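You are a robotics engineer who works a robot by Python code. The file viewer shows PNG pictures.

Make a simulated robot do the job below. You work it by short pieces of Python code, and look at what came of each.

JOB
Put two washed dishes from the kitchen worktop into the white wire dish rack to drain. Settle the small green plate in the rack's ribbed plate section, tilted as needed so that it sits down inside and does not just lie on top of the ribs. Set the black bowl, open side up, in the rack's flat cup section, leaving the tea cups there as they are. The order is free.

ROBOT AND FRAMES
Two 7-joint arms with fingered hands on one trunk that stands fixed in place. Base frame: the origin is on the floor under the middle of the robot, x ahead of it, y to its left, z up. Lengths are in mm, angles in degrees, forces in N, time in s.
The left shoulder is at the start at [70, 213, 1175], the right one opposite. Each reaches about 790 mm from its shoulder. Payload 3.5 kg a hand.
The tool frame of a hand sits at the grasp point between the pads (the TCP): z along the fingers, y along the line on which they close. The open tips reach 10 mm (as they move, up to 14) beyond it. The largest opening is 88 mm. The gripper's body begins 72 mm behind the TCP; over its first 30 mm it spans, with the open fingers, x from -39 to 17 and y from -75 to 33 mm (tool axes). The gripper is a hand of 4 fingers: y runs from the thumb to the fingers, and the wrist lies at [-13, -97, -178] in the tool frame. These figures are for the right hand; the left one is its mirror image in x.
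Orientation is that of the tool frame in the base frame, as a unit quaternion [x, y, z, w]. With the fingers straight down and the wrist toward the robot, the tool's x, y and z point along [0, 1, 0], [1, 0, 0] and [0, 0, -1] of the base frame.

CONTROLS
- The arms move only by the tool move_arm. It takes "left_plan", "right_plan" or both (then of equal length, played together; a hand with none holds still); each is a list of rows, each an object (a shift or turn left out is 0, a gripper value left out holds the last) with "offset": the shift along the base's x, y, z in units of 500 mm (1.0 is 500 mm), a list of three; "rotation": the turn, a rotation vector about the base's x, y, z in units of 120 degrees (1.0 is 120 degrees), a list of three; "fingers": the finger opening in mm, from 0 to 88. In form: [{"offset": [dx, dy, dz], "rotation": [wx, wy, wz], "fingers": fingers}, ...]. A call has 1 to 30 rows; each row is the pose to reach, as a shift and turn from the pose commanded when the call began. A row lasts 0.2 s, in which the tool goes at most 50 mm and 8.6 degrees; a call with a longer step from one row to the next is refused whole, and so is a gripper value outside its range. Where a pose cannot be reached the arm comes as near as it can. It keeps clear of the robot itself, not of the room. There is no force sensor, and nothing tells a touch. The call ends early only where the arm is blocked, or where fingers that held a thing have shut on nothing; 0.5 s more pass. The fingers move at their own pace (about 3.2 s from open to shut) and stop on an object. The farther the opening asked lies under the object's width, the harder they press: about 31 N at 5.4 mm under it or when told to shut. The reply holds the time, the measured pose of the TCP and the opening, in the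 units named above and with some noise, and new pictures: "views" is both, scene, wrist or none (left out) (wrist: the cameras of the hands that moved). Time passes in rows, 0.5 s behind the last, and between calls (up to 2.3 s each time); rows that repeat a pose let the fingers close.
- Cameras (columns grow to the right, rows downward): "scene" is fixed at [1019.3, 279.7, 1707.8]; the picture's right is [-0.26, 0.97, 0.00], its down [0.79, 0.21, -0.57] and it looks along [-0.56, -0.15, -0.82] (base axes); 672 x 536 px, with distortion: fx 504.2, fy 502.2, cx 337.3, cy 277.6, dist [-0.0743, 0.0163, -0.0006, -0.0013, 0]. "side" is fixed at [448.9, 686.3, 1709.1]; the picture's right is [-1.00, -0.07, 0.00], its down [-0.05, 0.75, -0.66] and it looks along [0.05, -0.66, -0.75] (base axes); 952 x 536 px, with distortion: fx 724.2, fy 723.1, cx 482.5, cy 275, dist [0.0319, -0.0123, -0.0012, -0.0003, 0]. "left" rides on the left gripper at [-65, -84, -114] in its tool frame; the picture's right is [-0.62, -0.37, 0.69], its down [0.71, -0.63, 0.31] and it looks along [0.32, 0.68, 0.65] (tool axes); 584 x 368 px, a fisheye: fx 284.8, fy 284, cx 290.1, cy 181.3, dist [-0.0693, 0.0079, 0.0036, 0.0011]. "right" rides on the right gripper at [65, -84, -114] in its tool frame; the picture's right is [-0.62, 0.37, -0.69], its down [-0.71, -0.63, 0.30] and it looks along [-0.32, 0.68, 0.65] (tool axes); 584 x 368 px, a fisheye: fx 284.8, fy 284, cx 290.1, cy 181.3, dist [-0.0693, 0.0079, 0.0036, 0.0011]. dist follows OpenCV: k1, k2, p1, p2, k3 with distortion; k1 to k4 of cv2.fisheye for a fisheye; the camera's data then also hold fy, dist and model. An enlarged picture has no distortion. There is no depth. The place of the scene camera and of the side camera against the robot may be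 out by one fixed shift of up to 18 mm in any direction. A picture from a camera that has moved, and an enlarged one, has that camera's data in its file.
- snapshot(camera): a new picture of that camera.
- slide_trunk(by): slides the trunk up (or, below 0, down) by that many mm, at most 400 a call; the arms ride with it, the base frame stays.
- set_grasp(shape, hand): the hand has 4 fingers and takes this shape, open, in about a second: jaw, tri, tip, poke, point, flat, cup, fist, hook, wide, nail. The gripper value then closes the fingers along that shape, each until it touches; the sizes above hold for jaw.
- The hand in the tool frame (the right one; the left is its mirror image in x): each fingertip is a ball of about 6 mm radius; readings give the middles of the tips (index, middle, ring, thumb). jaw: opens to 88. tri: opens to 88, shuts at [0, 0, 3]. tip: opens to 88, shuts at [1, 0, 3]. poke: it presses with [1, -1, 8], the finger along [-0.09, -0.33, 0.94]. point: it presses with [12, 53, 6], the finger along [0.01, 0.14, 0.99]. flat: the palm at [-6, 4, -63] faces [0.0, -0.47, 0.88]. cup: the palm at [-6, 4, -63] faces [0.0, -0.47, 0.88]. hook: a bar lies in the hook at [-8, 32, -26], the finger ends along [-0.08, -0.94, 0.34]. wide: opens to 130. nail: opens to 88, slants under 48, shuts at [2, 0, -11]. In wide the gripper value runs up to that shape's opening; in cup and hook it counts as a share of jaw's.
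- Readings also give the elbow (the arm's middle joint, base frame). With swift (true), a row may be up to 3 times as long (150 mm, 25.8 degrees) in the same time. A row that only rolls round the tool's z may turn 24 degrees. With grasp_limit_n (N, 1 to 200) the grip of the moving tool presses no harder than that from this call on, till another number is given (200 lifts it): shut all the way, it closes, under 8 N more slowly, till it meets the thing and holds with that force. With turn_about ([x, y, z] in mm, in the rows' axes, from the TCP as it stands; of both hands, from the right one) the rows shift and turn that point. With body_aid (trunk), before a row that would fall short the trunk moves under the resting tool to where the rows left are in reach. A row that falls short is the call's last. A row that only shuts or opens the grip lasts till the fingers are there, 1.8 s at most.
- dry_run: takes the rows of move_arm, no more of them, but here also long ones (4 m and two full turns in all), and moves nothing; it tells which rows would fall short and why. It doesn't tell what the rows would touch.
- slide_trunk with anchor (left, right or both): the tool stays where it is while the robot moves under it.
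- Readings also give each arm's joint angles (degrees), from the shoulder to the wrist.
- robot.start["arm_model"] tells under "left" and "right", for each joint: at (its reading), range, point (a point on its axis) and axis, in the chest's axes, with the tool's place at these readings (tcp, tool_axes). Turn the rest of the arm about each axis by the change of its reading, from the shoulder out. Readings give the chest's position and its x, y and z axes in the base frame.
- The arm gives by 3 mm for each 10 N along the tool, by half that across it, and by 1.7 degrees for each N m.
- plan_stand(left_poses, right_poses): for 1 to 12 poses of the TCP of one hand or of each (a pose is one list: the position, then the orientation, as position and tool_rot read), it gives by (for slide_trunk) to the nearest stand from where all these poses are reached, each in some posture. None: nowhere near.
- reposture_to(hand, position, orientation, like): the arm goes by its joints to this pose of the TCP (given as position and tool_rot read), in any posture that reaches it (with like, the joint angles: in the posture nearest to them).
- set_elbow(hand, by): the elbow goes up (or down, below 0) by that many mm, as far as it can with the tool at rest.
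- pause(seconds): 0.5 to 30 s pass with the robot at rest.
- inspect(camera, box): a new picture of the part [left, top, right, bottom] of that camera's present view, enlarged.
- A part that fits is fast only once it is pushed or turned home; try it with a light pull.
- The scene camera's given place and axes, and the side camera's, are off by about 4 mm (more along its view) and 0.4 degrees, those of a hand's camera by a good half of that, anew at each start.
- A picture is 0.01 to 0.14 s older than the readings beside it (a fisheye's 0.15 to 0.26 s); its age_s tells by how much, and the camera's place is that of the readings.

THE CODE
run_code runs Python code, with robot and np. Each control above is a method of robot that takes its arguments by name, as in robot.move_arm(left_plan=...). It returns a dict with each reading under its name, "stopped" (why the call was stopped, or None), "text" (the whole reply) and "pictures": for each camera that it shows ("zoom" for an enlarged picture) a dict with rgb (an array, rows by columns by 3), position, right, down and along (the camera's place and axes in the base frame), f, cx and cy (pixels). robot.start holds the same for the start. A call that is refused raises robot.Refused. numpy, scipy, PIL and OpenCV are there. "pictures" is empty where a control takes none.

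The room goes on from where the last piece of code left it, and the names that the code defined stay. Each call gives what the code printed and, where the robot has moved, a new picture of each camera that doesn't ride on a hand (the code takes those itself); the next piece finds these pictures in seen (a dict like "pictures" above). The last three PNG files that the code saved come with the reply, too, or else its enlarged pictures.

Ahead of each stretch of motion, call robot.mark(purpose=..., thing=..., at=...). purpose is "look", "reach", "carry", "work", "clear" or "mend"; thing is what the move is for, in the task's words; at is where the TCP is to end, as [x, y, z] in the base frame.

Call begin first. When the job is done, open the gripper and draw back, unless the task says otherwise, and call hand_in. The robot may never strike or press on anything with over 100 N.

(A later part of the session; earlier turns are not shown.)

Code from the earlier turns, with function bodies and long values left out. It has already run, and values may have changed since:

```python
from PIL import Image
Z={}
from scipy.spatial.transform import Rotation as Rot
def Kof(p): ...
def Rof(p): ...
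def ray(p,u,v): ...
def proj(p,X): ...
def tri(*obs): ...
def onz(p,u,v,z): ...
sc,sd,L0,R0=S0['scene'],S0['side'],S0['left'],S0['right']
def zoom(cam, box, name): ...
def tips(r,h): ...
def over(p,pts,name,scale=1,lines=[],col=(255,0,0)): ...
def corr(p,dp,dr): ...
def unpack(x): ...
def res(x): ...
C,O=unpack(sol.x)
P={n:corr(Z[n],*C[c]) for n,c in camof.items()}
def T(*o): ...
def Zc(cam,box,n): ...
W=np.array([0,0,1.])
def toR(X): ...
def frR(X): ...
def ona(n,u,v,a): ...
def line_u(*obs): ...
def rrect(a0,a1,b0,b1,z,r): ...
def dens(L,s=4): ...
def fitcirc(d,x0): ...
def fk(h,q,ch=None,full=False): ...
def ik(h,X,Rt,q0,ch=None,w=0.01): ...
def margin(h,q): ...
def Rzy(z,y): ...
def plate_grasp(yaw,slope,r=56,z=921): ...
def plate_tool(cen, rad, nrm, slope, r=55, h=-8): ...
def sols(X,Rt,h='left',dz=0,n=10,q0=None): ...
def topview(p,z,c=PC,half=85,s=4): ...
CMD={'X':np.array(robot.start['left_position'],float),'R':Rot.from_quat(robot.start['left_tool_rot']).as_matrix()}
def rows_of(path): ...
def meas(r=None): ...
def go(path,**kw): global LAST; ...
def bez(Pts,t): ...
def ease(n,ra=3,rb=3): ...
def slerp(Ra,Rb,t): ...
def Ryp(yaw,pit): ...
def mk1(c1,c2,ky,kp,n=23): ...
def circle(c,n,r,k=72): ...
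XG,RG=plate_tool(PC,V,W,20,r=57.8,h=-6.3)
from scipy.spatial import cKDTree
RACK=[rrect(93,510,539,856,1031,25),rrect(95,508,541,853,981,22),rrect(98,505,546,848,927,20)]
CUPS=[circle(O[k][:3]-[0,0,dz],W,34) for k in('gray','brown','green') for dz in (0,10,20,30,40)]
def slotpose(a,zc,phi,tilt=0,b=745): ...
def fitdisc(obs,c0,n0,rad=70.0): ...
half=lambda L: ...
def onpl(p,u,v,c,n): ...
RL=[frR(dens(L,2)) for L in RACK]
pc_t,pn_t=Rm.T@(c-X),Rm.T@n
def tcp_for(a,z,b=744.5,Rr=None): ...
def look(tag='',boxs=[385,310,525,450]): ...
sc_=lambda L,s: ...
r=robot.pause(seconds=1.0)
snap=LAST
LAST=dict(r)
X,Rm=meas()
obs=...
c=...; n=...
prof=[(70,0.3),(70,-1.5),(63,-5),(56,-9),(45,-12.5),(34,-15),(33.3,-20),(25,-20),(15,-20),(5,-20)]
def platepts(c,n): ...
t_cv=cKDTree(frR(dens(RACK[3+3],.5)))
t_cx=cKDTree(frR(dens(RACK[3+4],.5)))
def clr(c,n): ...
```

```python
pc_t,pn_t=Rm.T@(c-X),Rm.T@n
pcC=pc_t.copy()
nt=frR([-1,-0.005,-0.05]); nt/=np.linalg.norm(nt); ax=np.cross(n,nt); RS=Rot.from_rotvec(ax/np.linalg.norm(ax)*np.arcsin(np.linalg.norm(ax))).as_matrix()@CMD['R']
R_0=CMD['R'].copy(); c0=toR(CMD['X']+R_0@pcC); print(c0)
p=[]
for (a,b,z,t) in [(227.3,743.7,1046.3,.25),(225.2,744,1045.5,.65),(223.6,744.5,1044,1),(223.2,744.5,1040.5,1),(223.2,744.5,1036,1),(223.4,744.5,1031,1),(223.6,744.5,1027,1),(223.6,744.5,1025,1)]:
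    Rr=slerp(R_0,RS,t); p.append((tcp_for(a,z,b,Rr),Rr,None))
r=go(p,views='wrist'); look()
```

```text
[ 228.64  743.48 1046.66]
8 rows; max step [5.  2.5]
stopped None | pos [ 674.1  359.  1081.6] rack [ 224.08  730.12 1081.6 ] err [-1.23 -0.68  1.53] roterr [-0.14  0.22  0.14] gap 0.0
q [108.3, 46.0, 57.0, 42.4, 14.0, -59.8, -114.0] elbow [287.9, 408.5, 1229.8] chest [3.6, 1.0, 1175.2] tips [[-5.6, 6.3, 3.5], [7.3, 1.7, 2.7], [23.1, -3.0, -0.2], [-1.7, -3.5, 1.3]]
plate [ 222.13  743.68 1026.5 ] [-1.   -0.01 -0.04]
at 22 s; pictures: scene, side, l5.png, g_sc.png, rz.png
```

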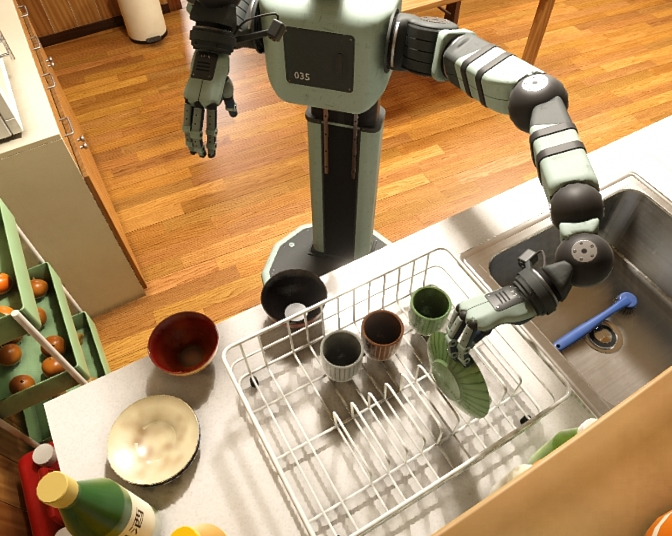

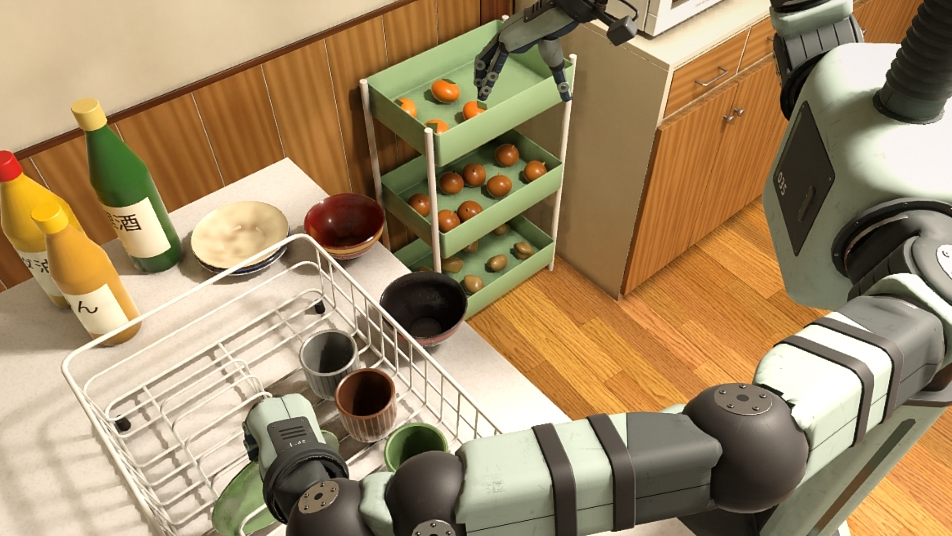

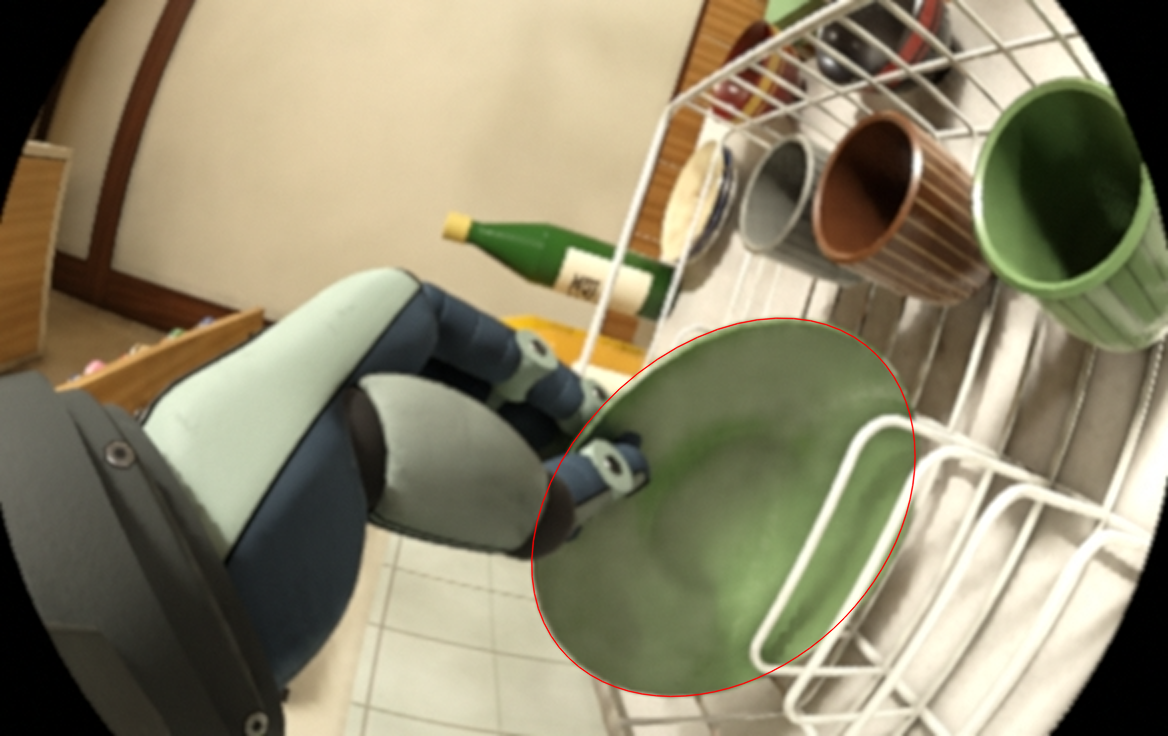

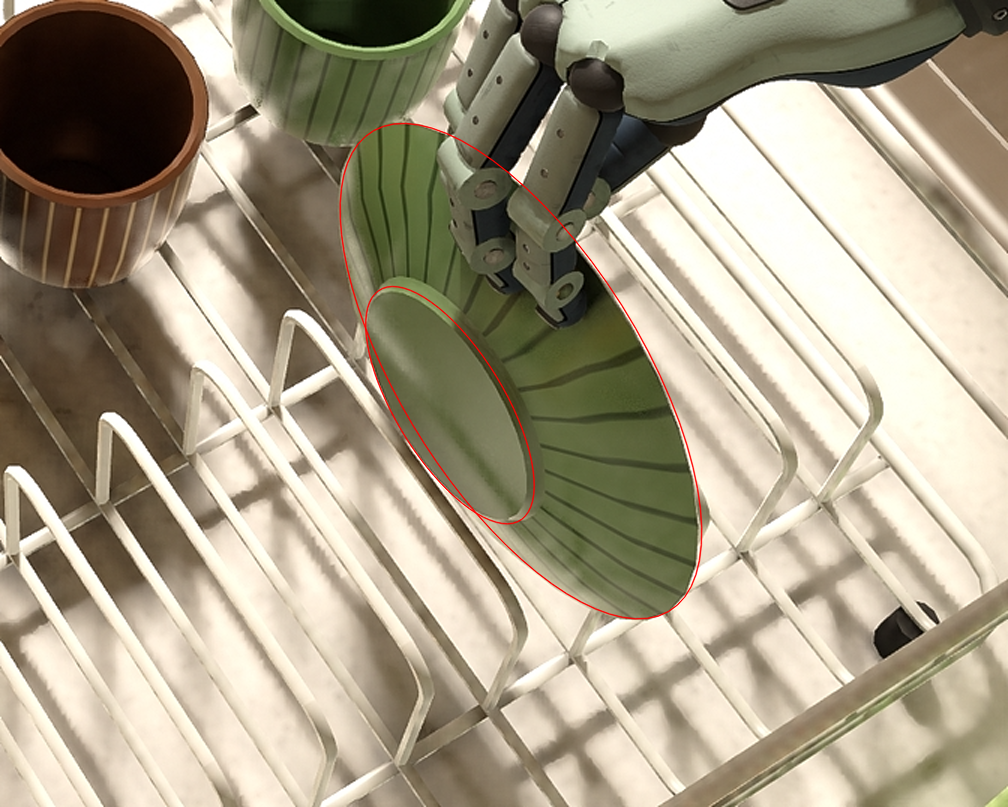

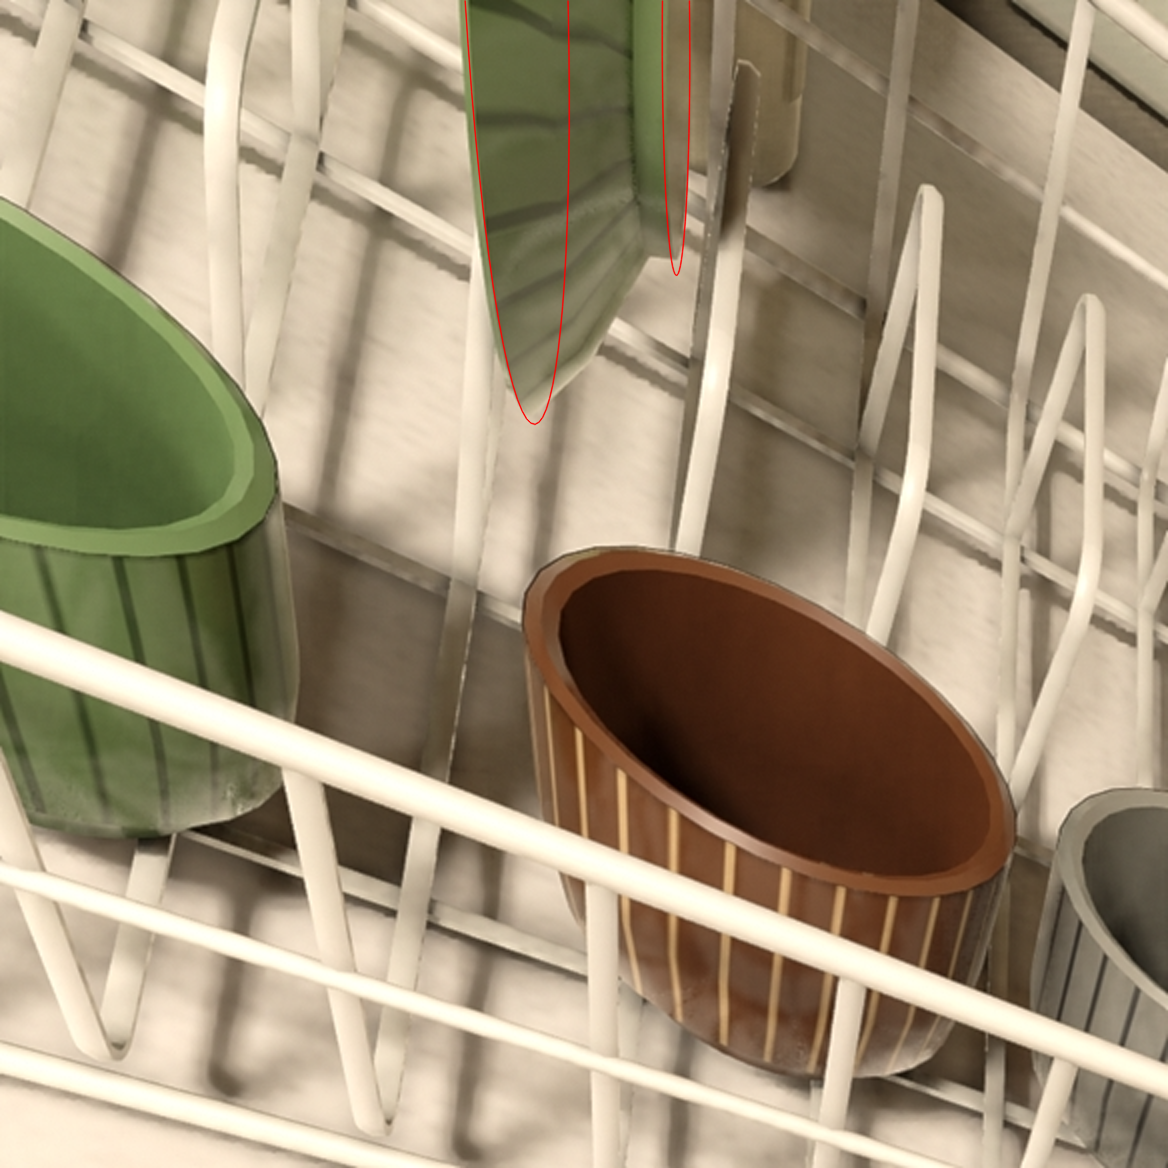

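```python
p=[(tcp_for(a,z),RS,None) for a,z in [(224.3,1021),(225,1014),(225,1007),(225,1002),(225,998.5),(225,996),(225,994.5)]]
r=go(p,views='wrist'); look()
```

```text
7 rows; max step [7. 0.]
stopped None | pos [ 675.9  356.4 1056.1] rack [ 227.19  729.55 1056.1 ] err [ 0.48 -1.26  6.53] roterr [ 0.12 -0.32 -0.06] gap 0.0
q [104.7, 47.0, 58.3, 43.7, 11.0, -57.8, -114.5] elbow [286.6, 414.2, 1216.8] chest [2.4, -0.5, 1175.4] tips [[-5.6, 6.3, 3.5], [9.3, 2.8, 3.3], [22.1, -3.1, -0.4], [-1.3, -2.8, 0.5]]
plate [ 225.8   743.36 1001.05] [-1.   -0.   -0.05]
at 24 s; pictures: scene, side, l5.png, g_sc.png, rz.png
```

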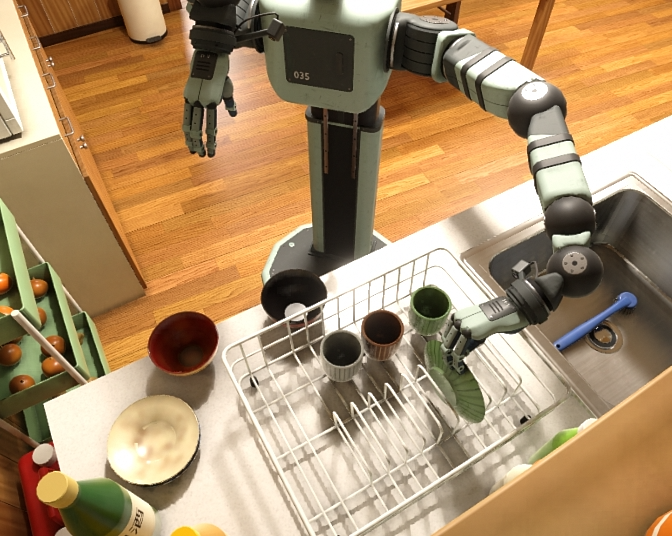

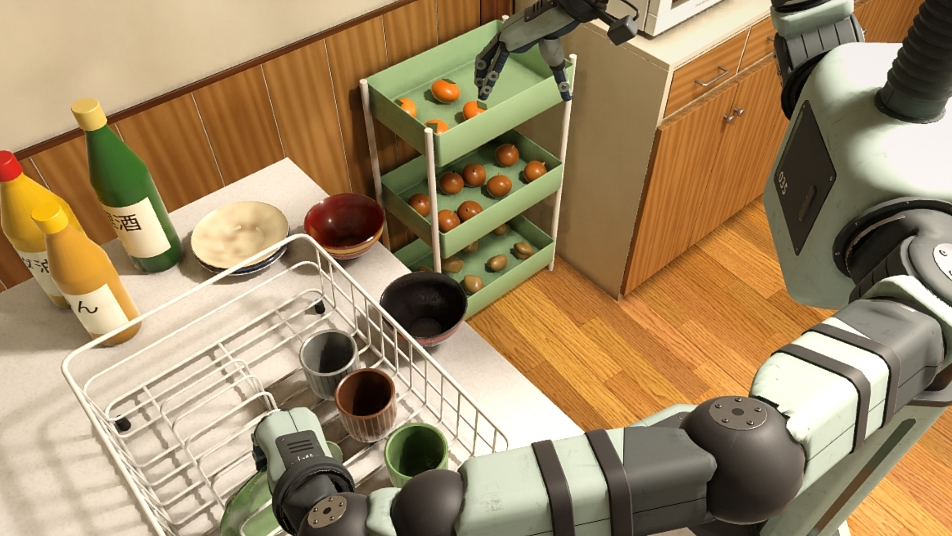

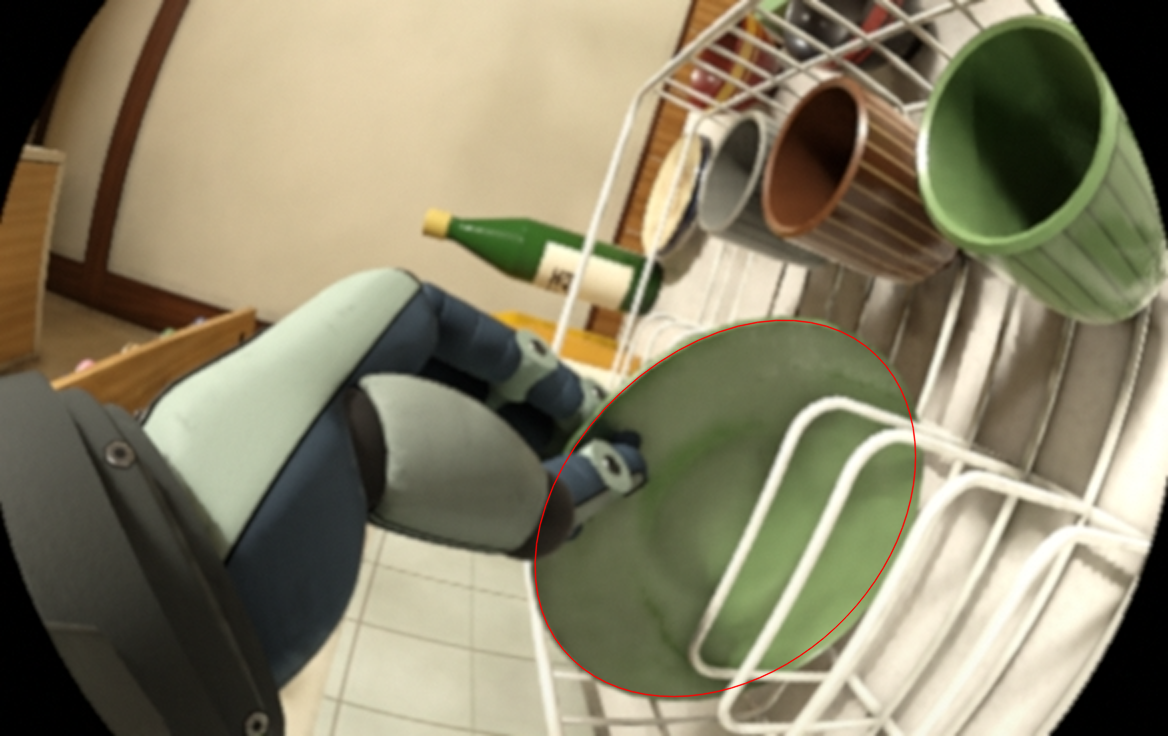

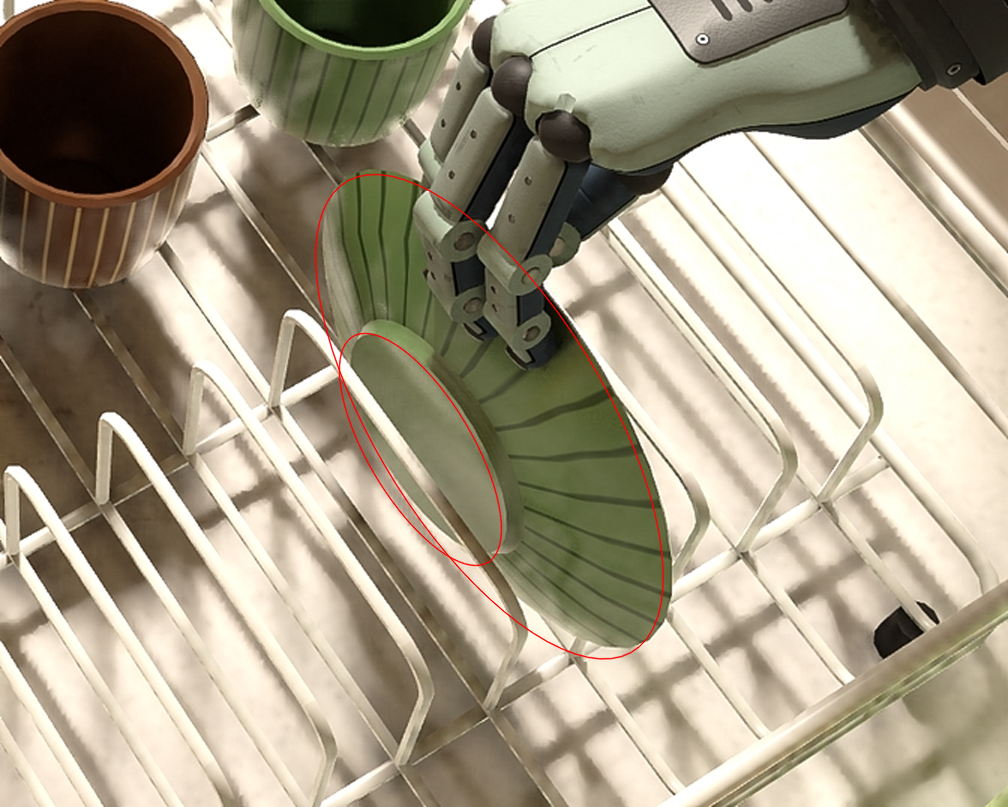

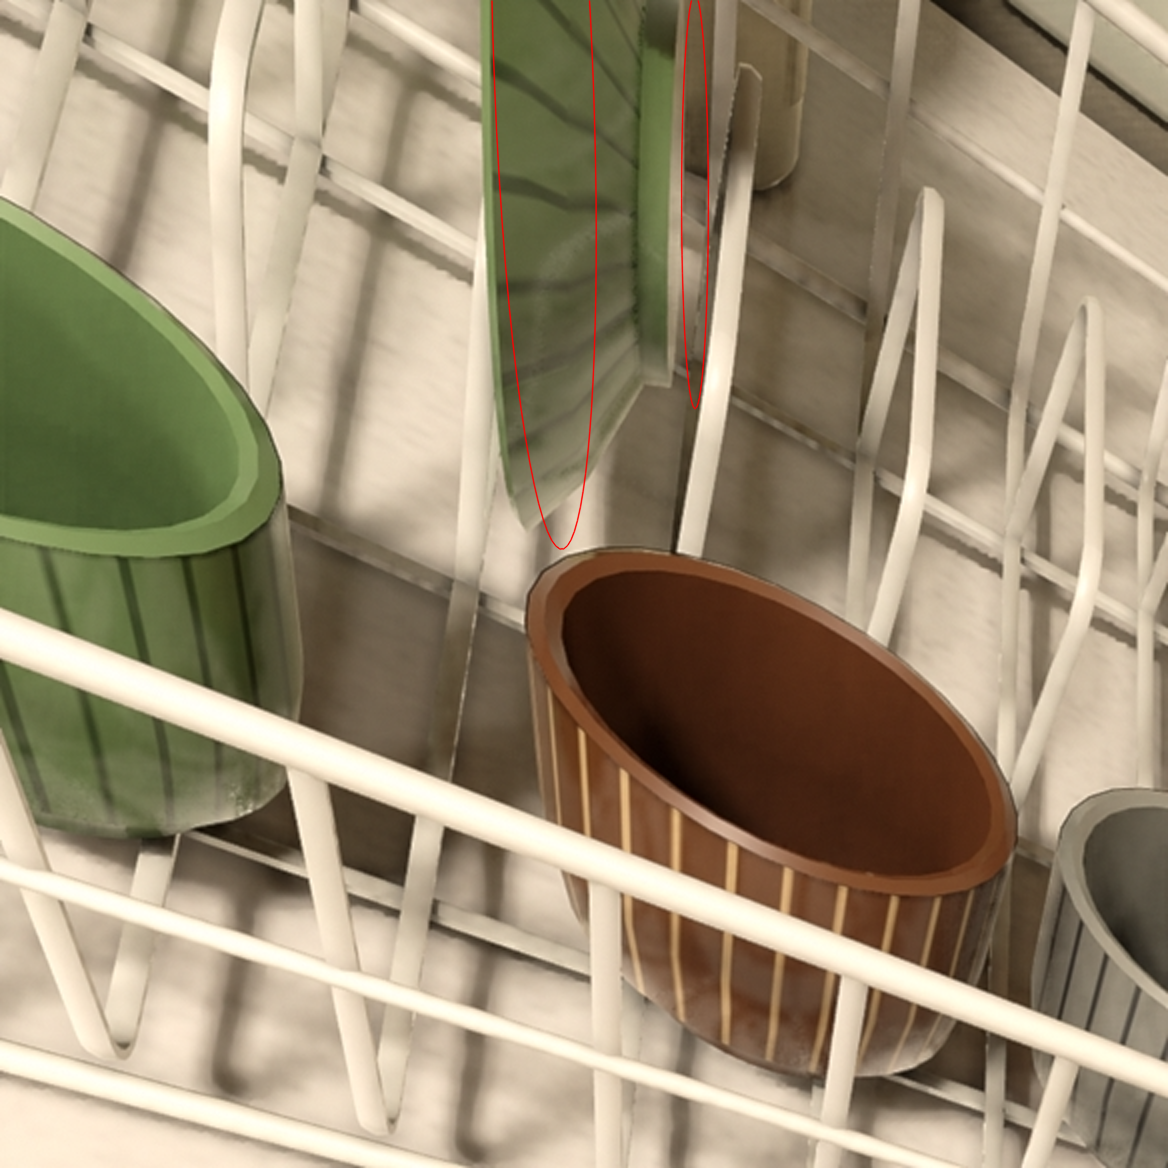

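```python
Xs=CMD['X'].copy(); X1=Xs+W*5.5; X2=X1-RS[:,2]*35+W*45
robot.mark(purpose='clear',thing='small green plate',at=X2.tolist())
p=[(X1,RS,None),(X1,RS,36)]+[(bez([X1,X1-RS[:,2]*20+W*12,X2],t),RS,36+30*t) for t in ease(5,2,1)]
r=go(p,views='wrist')
Image.fromarray(r['pictures']['left']['rgb']).resize((1168,736)).save('l5.png')
over(Zc('scene',[385,310,525,450],'g_sc'),[],'g_sc',1.5);
over(Zc('right',[65,0,135,50],'rz'),[],'rz',1.5);
```

```text
7 rows; max step [24.1  0. ]
stopped None | pos [ 661.   363.7 1131.6] rack [ 211.49  724.2  1131.6 ] err [ 0.66 -0.57  0.93] roterr [-0.01 -0.02  0.17] gap 66.3
q [116.0, 47.1, 57.3, 44.2, 24.5, -61.0, -118.5] elbow [270.5, 410.2, 1259.5] chest [3.7, 3.0, 1175.2] tips [[-6.2, 39.5, 3.6], [10.4, 38.9, 3.5], [22.8, 38.7, -0.3], [-0.2, -40.6, 2.0]]
at 28 s; pictures: scene, side, l5.png, g_sc.png, rz.png
```

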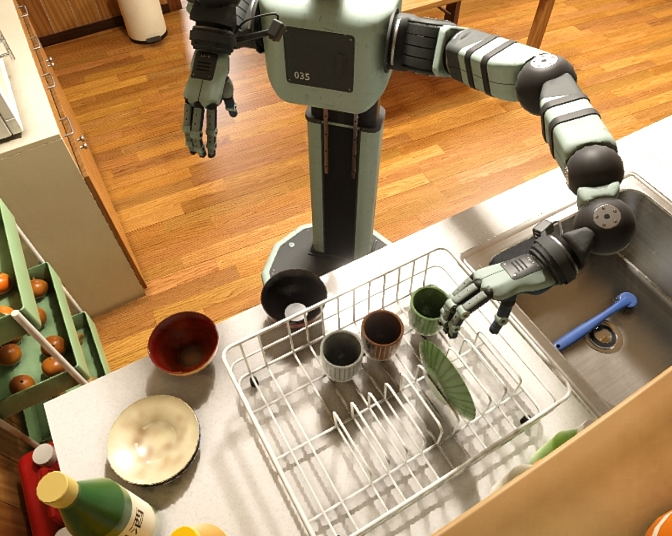

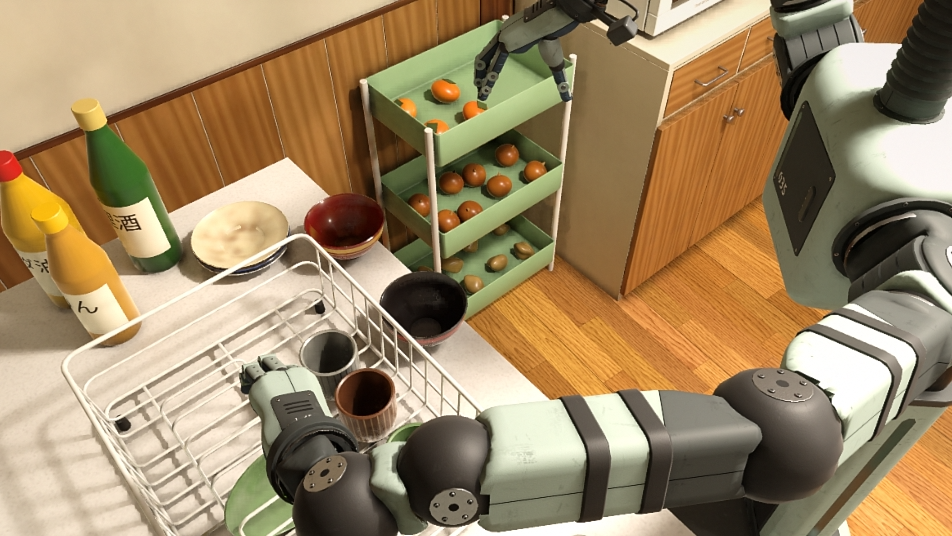

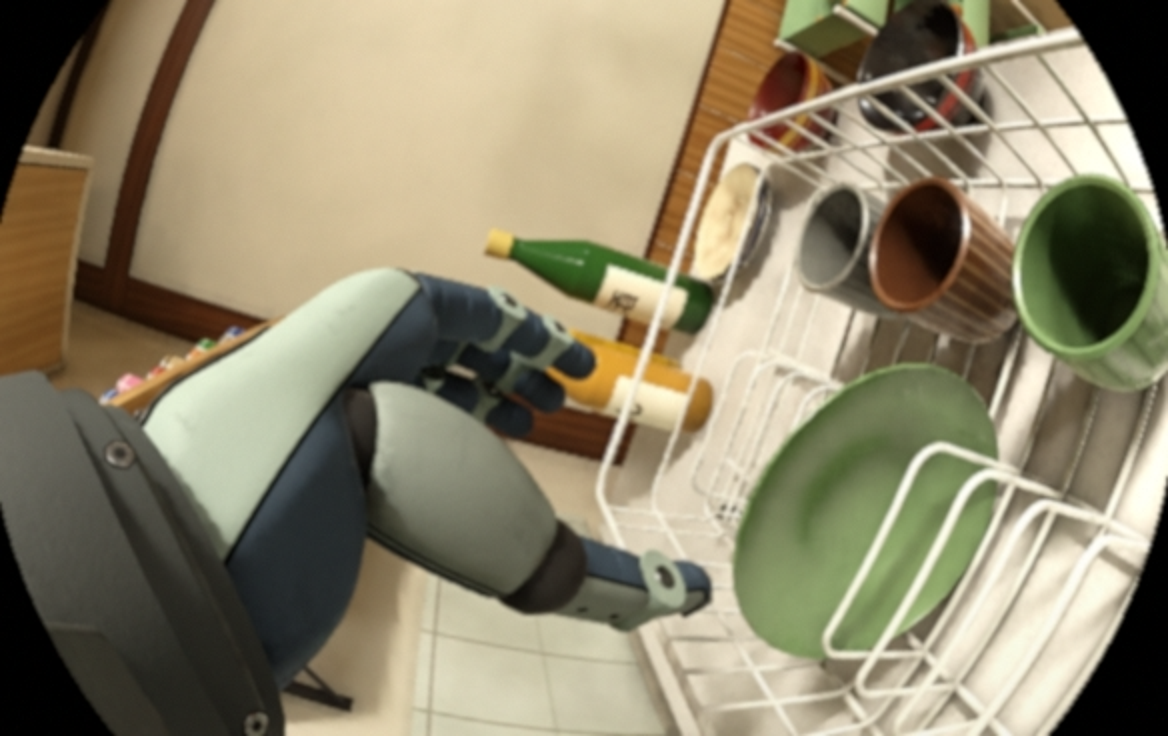

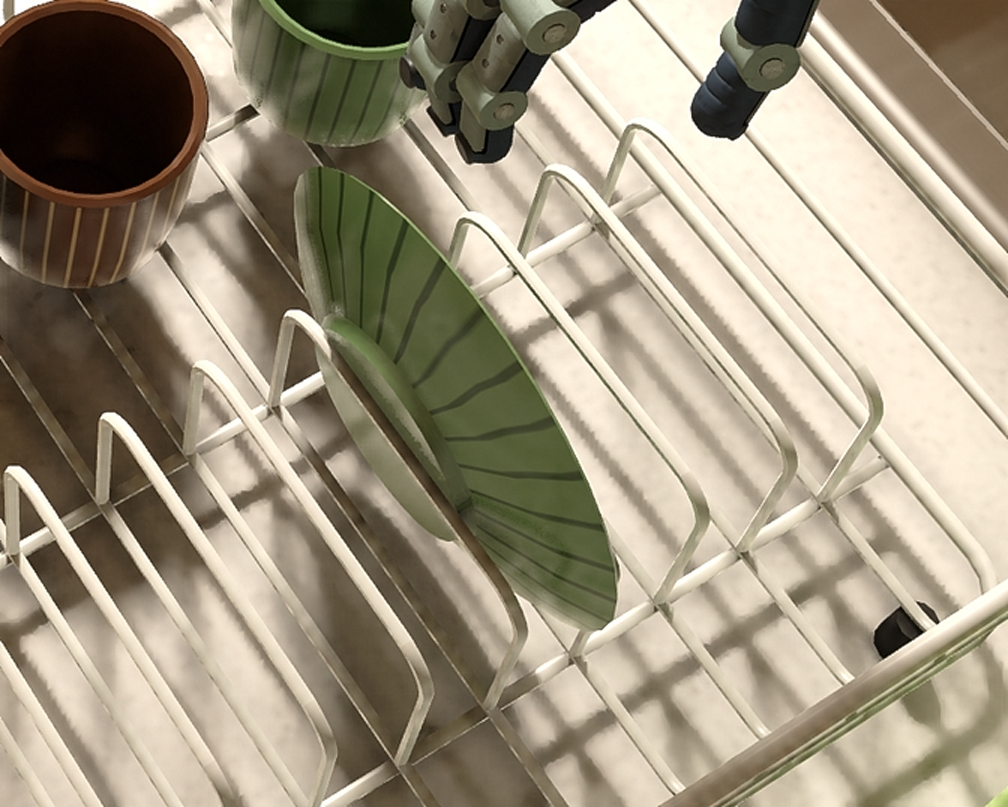

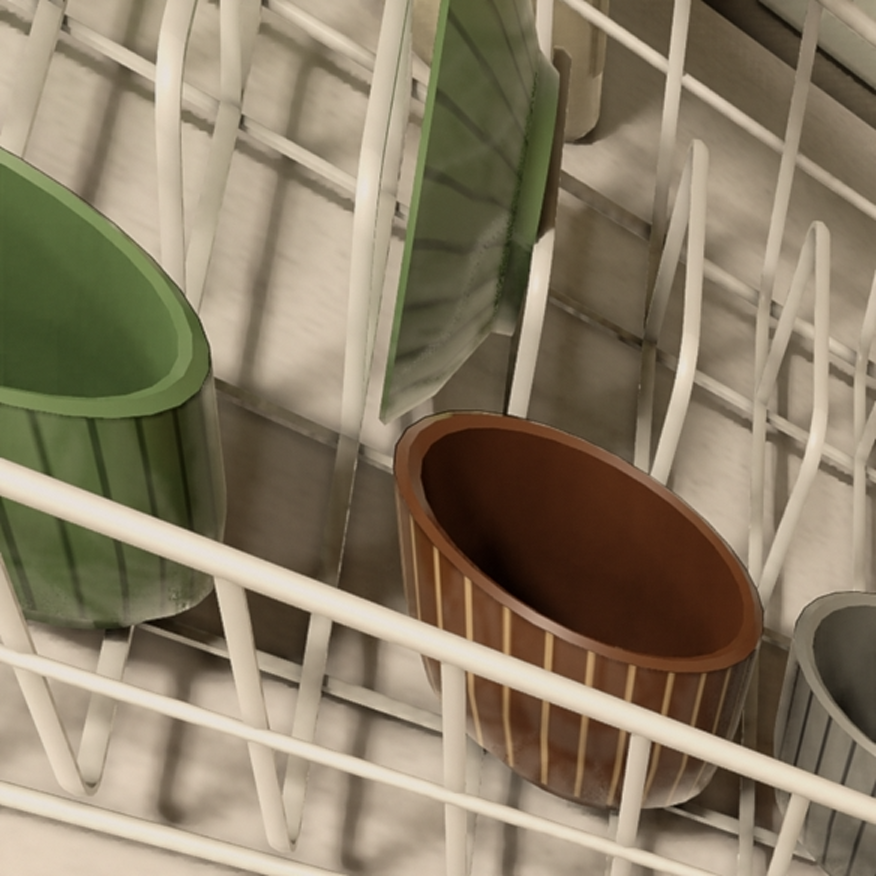

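```python
obs=[(P['g_sc'],sc_([(294,200),(302,175),(325,167),(365,186),(420,232),(490,315),(550,408),(595,500),(616,570),(612,618),(592,631),(560,621)],1.5)),
(P['rz'],sc_([(436,10),(410,200),(381,415)],1.5)),
(r['pictures']['left'],half([(734,560),(755,490),(810,418),(865,375),(920,364),(970,390),(997,450),(975,560),(900,635),(810,655),(760,625)]))]
cP,nP=fitdisc(obs,frR([229,740,1001]),frR([-.99,0,.13])); print(toR(cP),toR(nP))
BC=O['bowl'][:3].copy()
for side in ([(79,465),(105,405),(135,340),(180,290),(215,258),(245,237),(250,222)],[(511,428),(490,355),(460,305),(430,262),(392,236),(388,218)]):
    out=[]
    for u,v in side:
        o,d=ray(Z['bw_l'],u,v); t=((BC-o)[:2]@d[:2])/(d[:2]@d[:2]); q=o+d*t; out.append((round(float(np.hypot(*(q-BC)[:2])),1),round(float(q[2]),1)))
    print(out)
print('red bowl',toR(tri((corr(sc,*C['scene']),183,342),(corr(sd,*C['side']),344,220))[0]))
print('bottle cap',toR(tri((corr(sc,*C['scene']),53,487),(corr(sd,*C['side']),86,106))[0]))
print('right tips',toR(tips(r,'right')),toR(P['rz']['position']))
```

```text
rms 0.96 max 2.96
[227.47 733.94 997.48] [-0.99 -0.01  0.12]
[(56.2, 977.7), (53.5, 964.1), (49.6, 947.7), (39.9, 932.8), (31.1, 922.3), (22.7, 915.0), (21.8, 909.9)]
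[(60.0, 975.5), (55.7, 956.4), (47.5, 940.8), (38.5, 926.1), (25.9, 915.9), (24.5, 909.6)]
red bowl [552.14 456.18 969.04]
bottle cap [ 720.86  680.3  1179.21]
right tips [[ 398.24  320.89 1202.22]
 [ 408.47  311.47 1201.64]
 [ 418.22  301.7  1204.06]
 [ 331.85  248.11 1203.07]] [ 263.23  272.78 1316.8 ]
at 28 s; pictures: none, as the robot has not moved
```

```python
Zc('side',[455,320,625,485],'h_sd'); Zc('scene',[330,200,440,300],'h_sc')
Xg_=np.array([393.7,182.3,923.6])
for nm,a,b in [('IP',(565,210),(262,200)),('MCP',(611,148),(232,115)),('base',(690,112),(200,35)),('ringDIP',(523,188),(182,255))]:
    Xp,e=T(('h_sd',*a),('h_sc',*b)); print(nm,RG.T@(Xp-Xg_),e)
def chain(pts,k=5):
    pts=np.array(pts,float); return np.vstack([np.linspace(a,b,k) for a,b in zip(pts[:-1],pts[1:])])
axh=np.array([0,-.605,-.796]); wr=np.array([13,-97,-178.])
HS=np.vstack([chain([[0,-6,1,7],[0,-11,-11,8.5],[0,-20,-41,9.5],[0,-26,-60,14],[0,-30,-77,15]]),
 *[chain([[x,5,2,7],[x,13,-8,8],[x,25,-27,9],[x,24,-65,9]]) for x in(-7,10,27)],
 *[chain([[x,18,-75,14],[x,-35,-100,16]]) for x in(-2,12,25)],
 np.c_[circle(wr-axh*72,axh,29,16),np.full(17,7)],np.c_[circle(wr-axh*52,axh,29,16),np.full(17,7)],
 chain([[-20,-65,-125,7],[-65,-84,-114,7]]),[[-68,-90,-120,20]],[[*wr,38]]])
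X,Rm=meas()
def sph_over(p,X,Rm,name,s=1):
    Ls=[]
    for h in HS:
        cc=X+Rm@h[:3]; Ls.append(circle(cc,cc-p['position'],h[3],20))
    over(p,[],name,s,Ls)
sph_over(Zc('scene',[430,185,650,350],'hs'),X,Rm,'hs',2)
sph_over(Zc('side',[200,340,420,536],'hd'),X,Rm,'hd',1)
# right hand (mirror) as seen from the side camera
Xr=np.array(r['right_position']);Rr=Rot.from_quat(r['right_tool_rot']).as_matrix()@np.diag([-1,1,1])
sph_over(Zc('scene',[150,0,310,165],'hr'),Xr,Rr,'hr',1.5)
```

```text
IP [ -1.66 -14.8  -13.07] [1.4 1.4]
MCP [ -2.22 -28.51 -42.11] [0.1 0.1]
base [-11.06 -19.16 -76.33] [2. 2.]
ringDIP [ 26.6   11.24 -12.48] [0.9 0.9]
at 28 s; pictures: hs.png, hd.png, hr.png
```

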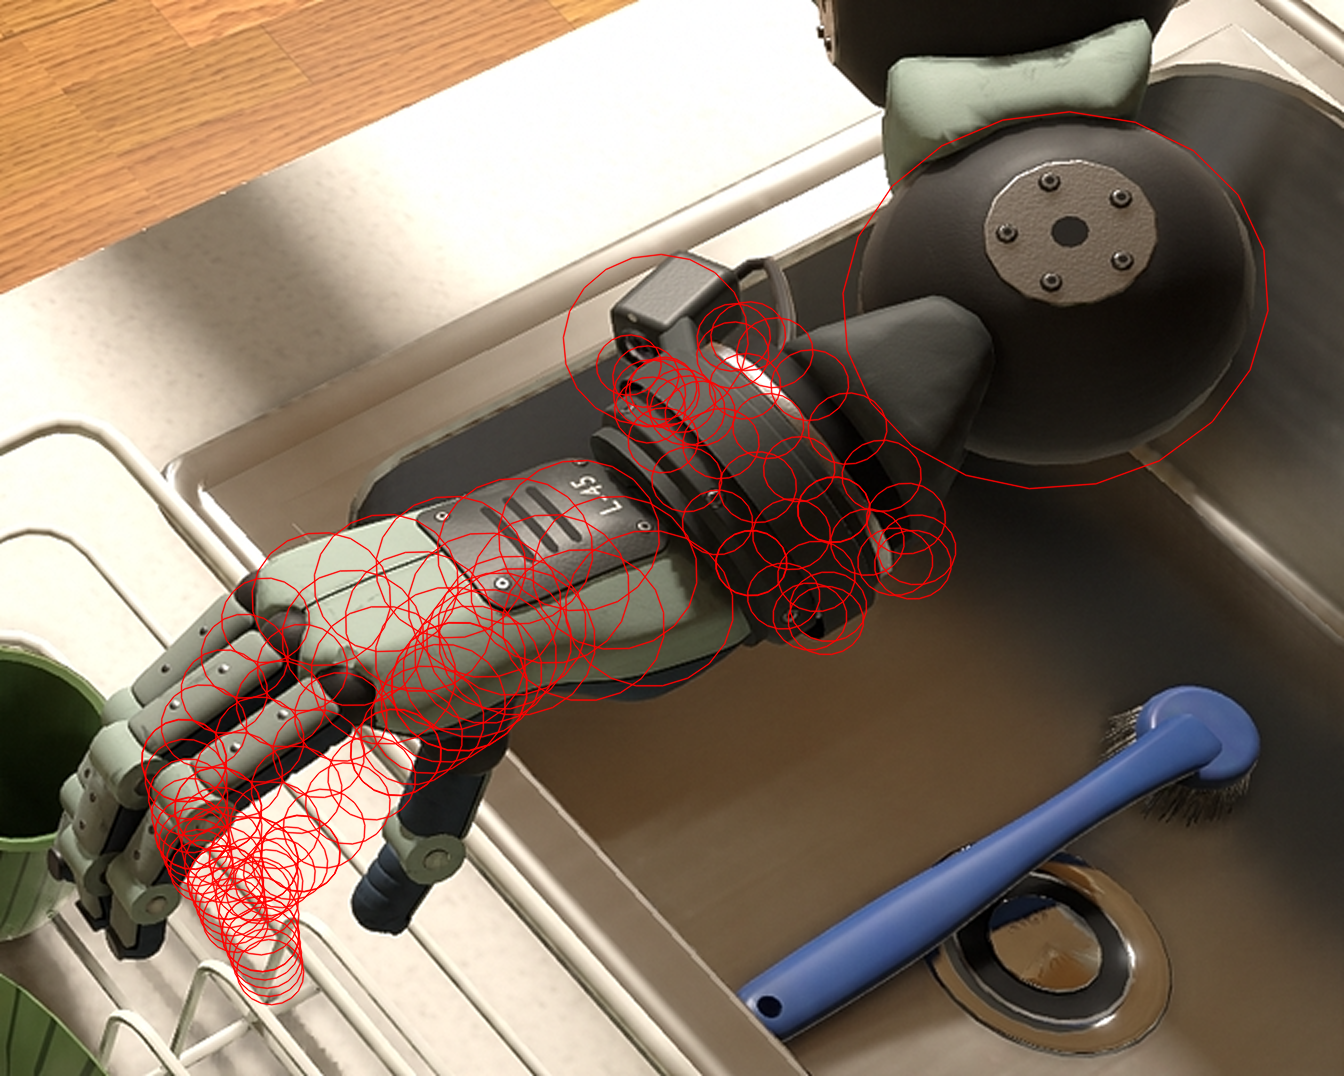

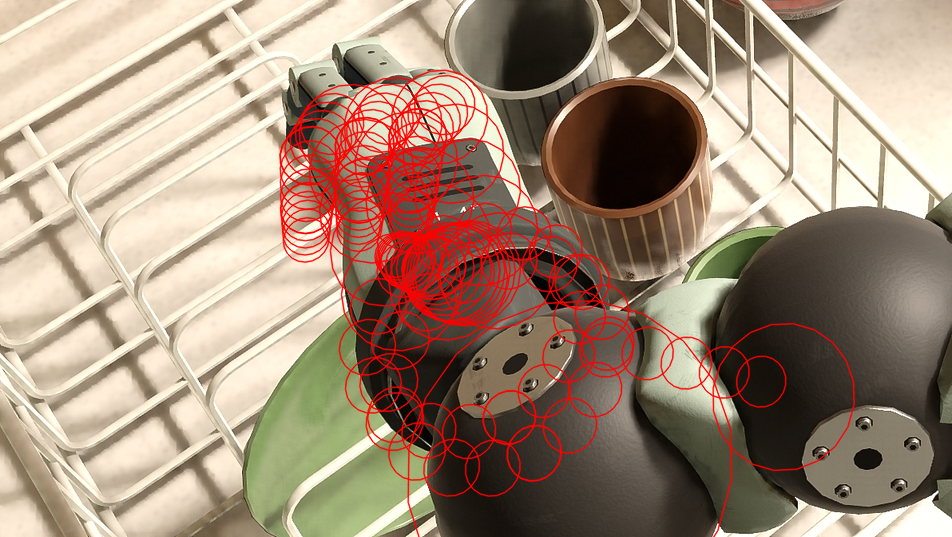

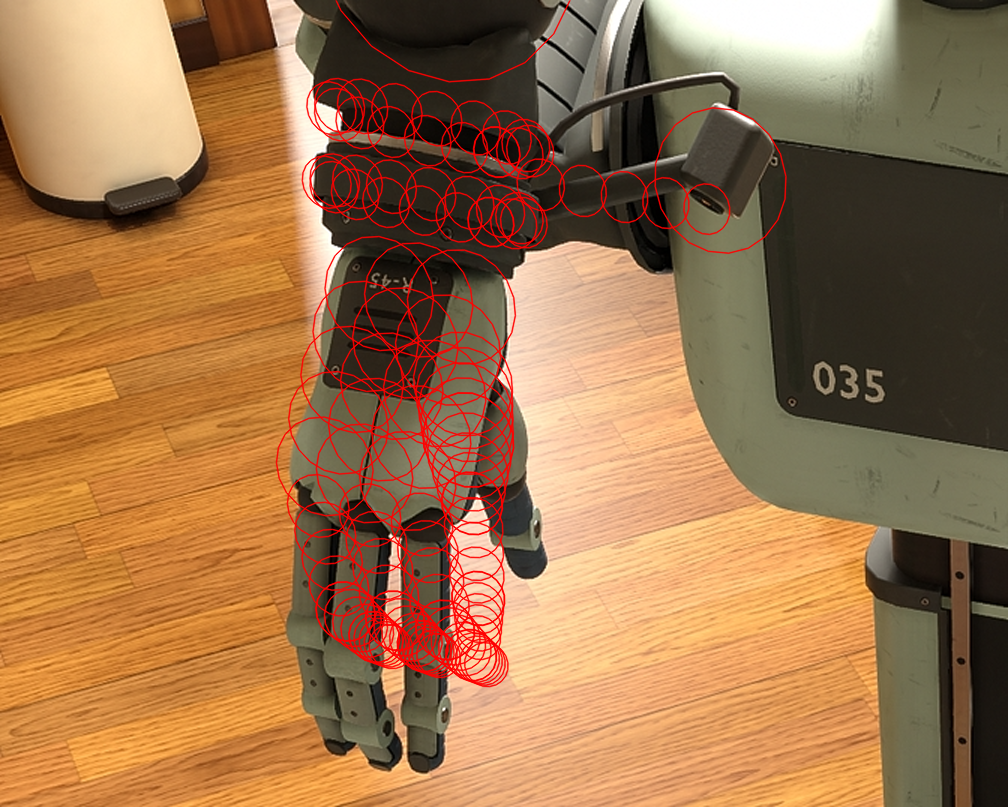

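```python
def hand(op=0):
    o=op/2
    return np.vstack([chain([[0,-7-o,1,7],[-2,-15-.8*o,-13,8.5],[-2,-28.5-.4*o,-42,9.5],[-3,-28-.2*o,-60,14],[-3,-28,-77,15]]),
 *[chain([[x,5+o,2,7],[x,13+.8*o,-10,8],[x,25+.5*o,-27,9],[x,24,-65,9]]) for x in(-7,10,27)],
 *[chain([[x,18,-75,14],[x,-35,-100,16]]) for x in(-2,12,25)],
 np.c_[circle(wr-axh*76,axh,29,16),np.full(17,7)],np.c_[circle(wr-axh*56,axh,29,16),np.full(17,7)],
 chain([[-20,-65,-120,7],[-65,-84,-114,7]]),[[-68,-90,-120,19]],[[*wr,38]]])
t_rack=cKDTree(np.vstack(RL)); t_cup=cKDTree(np.vstack(CUPS))
def hclr(X,Rm,op=0):
    H=hand(op); q=X+H[:,:3]@Rm.T
    return float((t_rack.query(q)[0]-H[:,3]).min()-3),float((t_cup.query(q)[0]-H[:,3]).min())
def bowlpts(c,n=W): return np.vstack([circle(c-n*h,n,rr) for rr,h in[(58.3,0),(55,12),(49,25),(40,40)]])
def bclr(c,n=W):
    q=bowlpts(c,n); return float(t_rack.query(q)[0].min()-2),float(t_cup.query(q)[0].min())
def bowl_tool(c,psi,p,depth=12,rr=53.3):
    y=frR([np.cos(np.radians(psi)),np.sin(np.radians(psi)),0]); return c-y*rr-W*depth,Ryp(psi-44.9,p)
for a,b in [(440,625),(440,632),(441,638)]:
    cB=frR([a,b,992]); print((a,b),'bowl',np.round(bclr(cB)))
    for pp in (8,15,22):
        print('   p',pp,[(psi,*[round(v) for v in hclr(*bowl_tool(cB,psi,pp),18)]) for psi in (35,40,45,50,55,60)])
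print('pick',[(psi,*[round(v) for v in hclr(*bowl_tool(BC,psi,15),36)]) for psi in (0,15,30,45)])
qn=np.array(r['left_joint angles'])
for psi in (15,30,45): print(psi); sols(*bowl_tool(BC,psi,15),n=2,q0=qn)
sols(*bowl_tool(frR([440,632,992]),48,15),n=2,q0=qn);
```

```text
(440, 625) bowl [11. 10.]
   p 8 [(35, 15, 7), (40, 8, 12), (45, 3, 12), (50, -2, 13), (55, -6, 15), (60, -10, 17)]
   p 15 [(35, 10, 6), (40, 4, 13), (45, -2, 13), (50, -8, 13), (55, -13, 15), (60, -16, 17)]
   p 22 [(35, 5, 7), (40, -2, 12), (45, -8, 12), (50, -14, 13), (55, -14, 14), (60, -11, 16)]
(440, 632) bowl [11. 11.]
   p 8 [(35, 21, 1), (40, 15, 9), (45, 10, 13), (50, 5, 14), (55, 0, 15), (60, -4, 16)]
   p 15 [(35, 17, 1), (40, 10, 9), (45, 4, 14), (50, -1, 14), (55, -6, 15), (60, -10, 16)]
   p 22 [(35, 6, 1), (40, 4, 9), (45, -1, 13), (50, -7, 13), (55, -12, 14), (60, -16, 15)]
(441, 638) bowl [ 9. 13.]
   p 8 [(35, 27, -2), (40, 21, 5), (45, 16, 13), (50, 11, 16), (55, 6, 16), (60, 2, 17)]
   p 15 [(35, 22, -3), (40, 16, 5), (45, 10, 13), (50, 5, 16), (55, 0, 16), (60, -4, 17)]
   p 22 [(35, 9, -4), (40, 5, 4), (45, 4, 13), (50, -2, 15), (55, -7, 16), (60, -11, 17)]
pick [(0, 28, 78), (15, 45, 87), (30, 54, 97), (45, 64, 107)]
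15
    0 27 [104.2   49.1   65.95 116.94  29.04  26.18 -63.78] [ 279.29  417.92 1215.22  416.47  189.66 1104.63]
    1 27 [134.93  12.51   8.55 117.41 -16.14  24.32 -39.54] [ 294.46  271.93 1358.13  416.45  189.66 1104.6 ]
30
    0 24 [109.4   37.58  62.49 120.03  43.14  40.44 -33.69] [ 309.48  371.8  1244.61  394.21  144.34 1104.59]
45
    0 19 [114.44  18.92  58.91 117.14  64.8   41.06   6.28] [ 337.29  284.45 1279.52  384.44   94.84 1104.56]
    1 0 [  47.08   24.95  112.89  117.5   -61.45   95.47 -172.  ] [ 281.57  312.51  992.69  384.48   94.9  1104.64]
    0 39 [102.18  20.59  67.77  69.53  44.71  24.41 -40.62] [ 351.21  290.91 1223.91  564.42  139.25 1126.72]
at 28 s; pictures: none, as the robot has not moved
```

```python
XGb,RGb=bowl_tool(BC,30,18,depth=13,rr=53)
XPb=XGb-RGb[:,2]*48
Xs=CMD['X'].copy(); R_0=CMD['R'].copy()
p=[(bez([Xs,frR([240,600,1150]),XPb-RGb[:,2]*110,XPb],t),slerp(R_0,RGb,t),88-(88-38)*min(1,t*1.15)) for t in ease(16,3,4)]
print([round(hclr(X,Rm,f)[0]) for X,Rm,f in p])
XD,RD=bowl_tool(frR([441,637,992]),44,12)
d=robot.dry_run(left_plan=rows_of(p+[(XGb,RGb,None),(XGb+W*150,RGb,None),(XD+W*130,RD,None),(XD,RD,None)]))['text']; print(d)
if d.startswith('every row'):
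    robot.mark(purpose='reach',thing='black bowl',at=XGb.tolist())
    g=robot.set_grasp(shape='tri',hand='left'); print(g['left_fingertips'],g['left_position'],g['left_finger_gap'])
    r=go(p,views='wrist')
    over(r['pictures']['left'],tips(r,'left'),'l6',2,[circle(BC,W,58.3),circle(O['bowlbot'][:3],W,20.4)]);
    over(Zc('side',[365,230,525,370],'g_sd'),tips(r,'left'),'g_sd',1,[circle(BC,W,58.3)]);
    over(Zc('scene',[385,310,525,450],'g_sc'),[],'g_sc',1.5,[circle(cP,nP,70)]);
```

```text
[95, 97, 100, 110, 105, 81, 64, 59, 65, 64, 61, 61, 62, 62, 61, 60]
20 rows; max step [187.9  15.2]
every row is in reach
left fingertips at the last pose, as now bent (base frame): [[746.0, 134.0, 986.0], [747.0, 150.0, 986.0], [746.0, 163.0, 989.0], [669.0, 141.0, 969.0]]
[[-7.4, 49.0, 1.8], [7.1, 50.2, 3.5], [20.6, -6.4, -42.5], [-0.2, -50.4, 1.6]] [661.0, 363.7, 1131.5] 81.1
16 rows; max step [33.9  4. ]
stopped None | pos [ 511.4   99.9 1003.6] rack [ 291.73  431.75 1003.6 ] err [-0.3  -0.4   1.06] roterr [-0.11  0.03 -0.26] gap 37.5
q [116.8, 39.6, 64.1, 127.5, 49.7, 40.1, -26.0] elbow [293.6, 381.1, 1273.9] chest [3.4, -0.5, 1175.4] tips [[-6.9, 25.3, 3.2], [6.6, 24.7, 2.8], [21.0, -6.2, -46.2], [-0.3, -25.4, 2.4]]
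at 33 s; pictures: scene, side, l6.png, g_sd.png, g_sc.png
```

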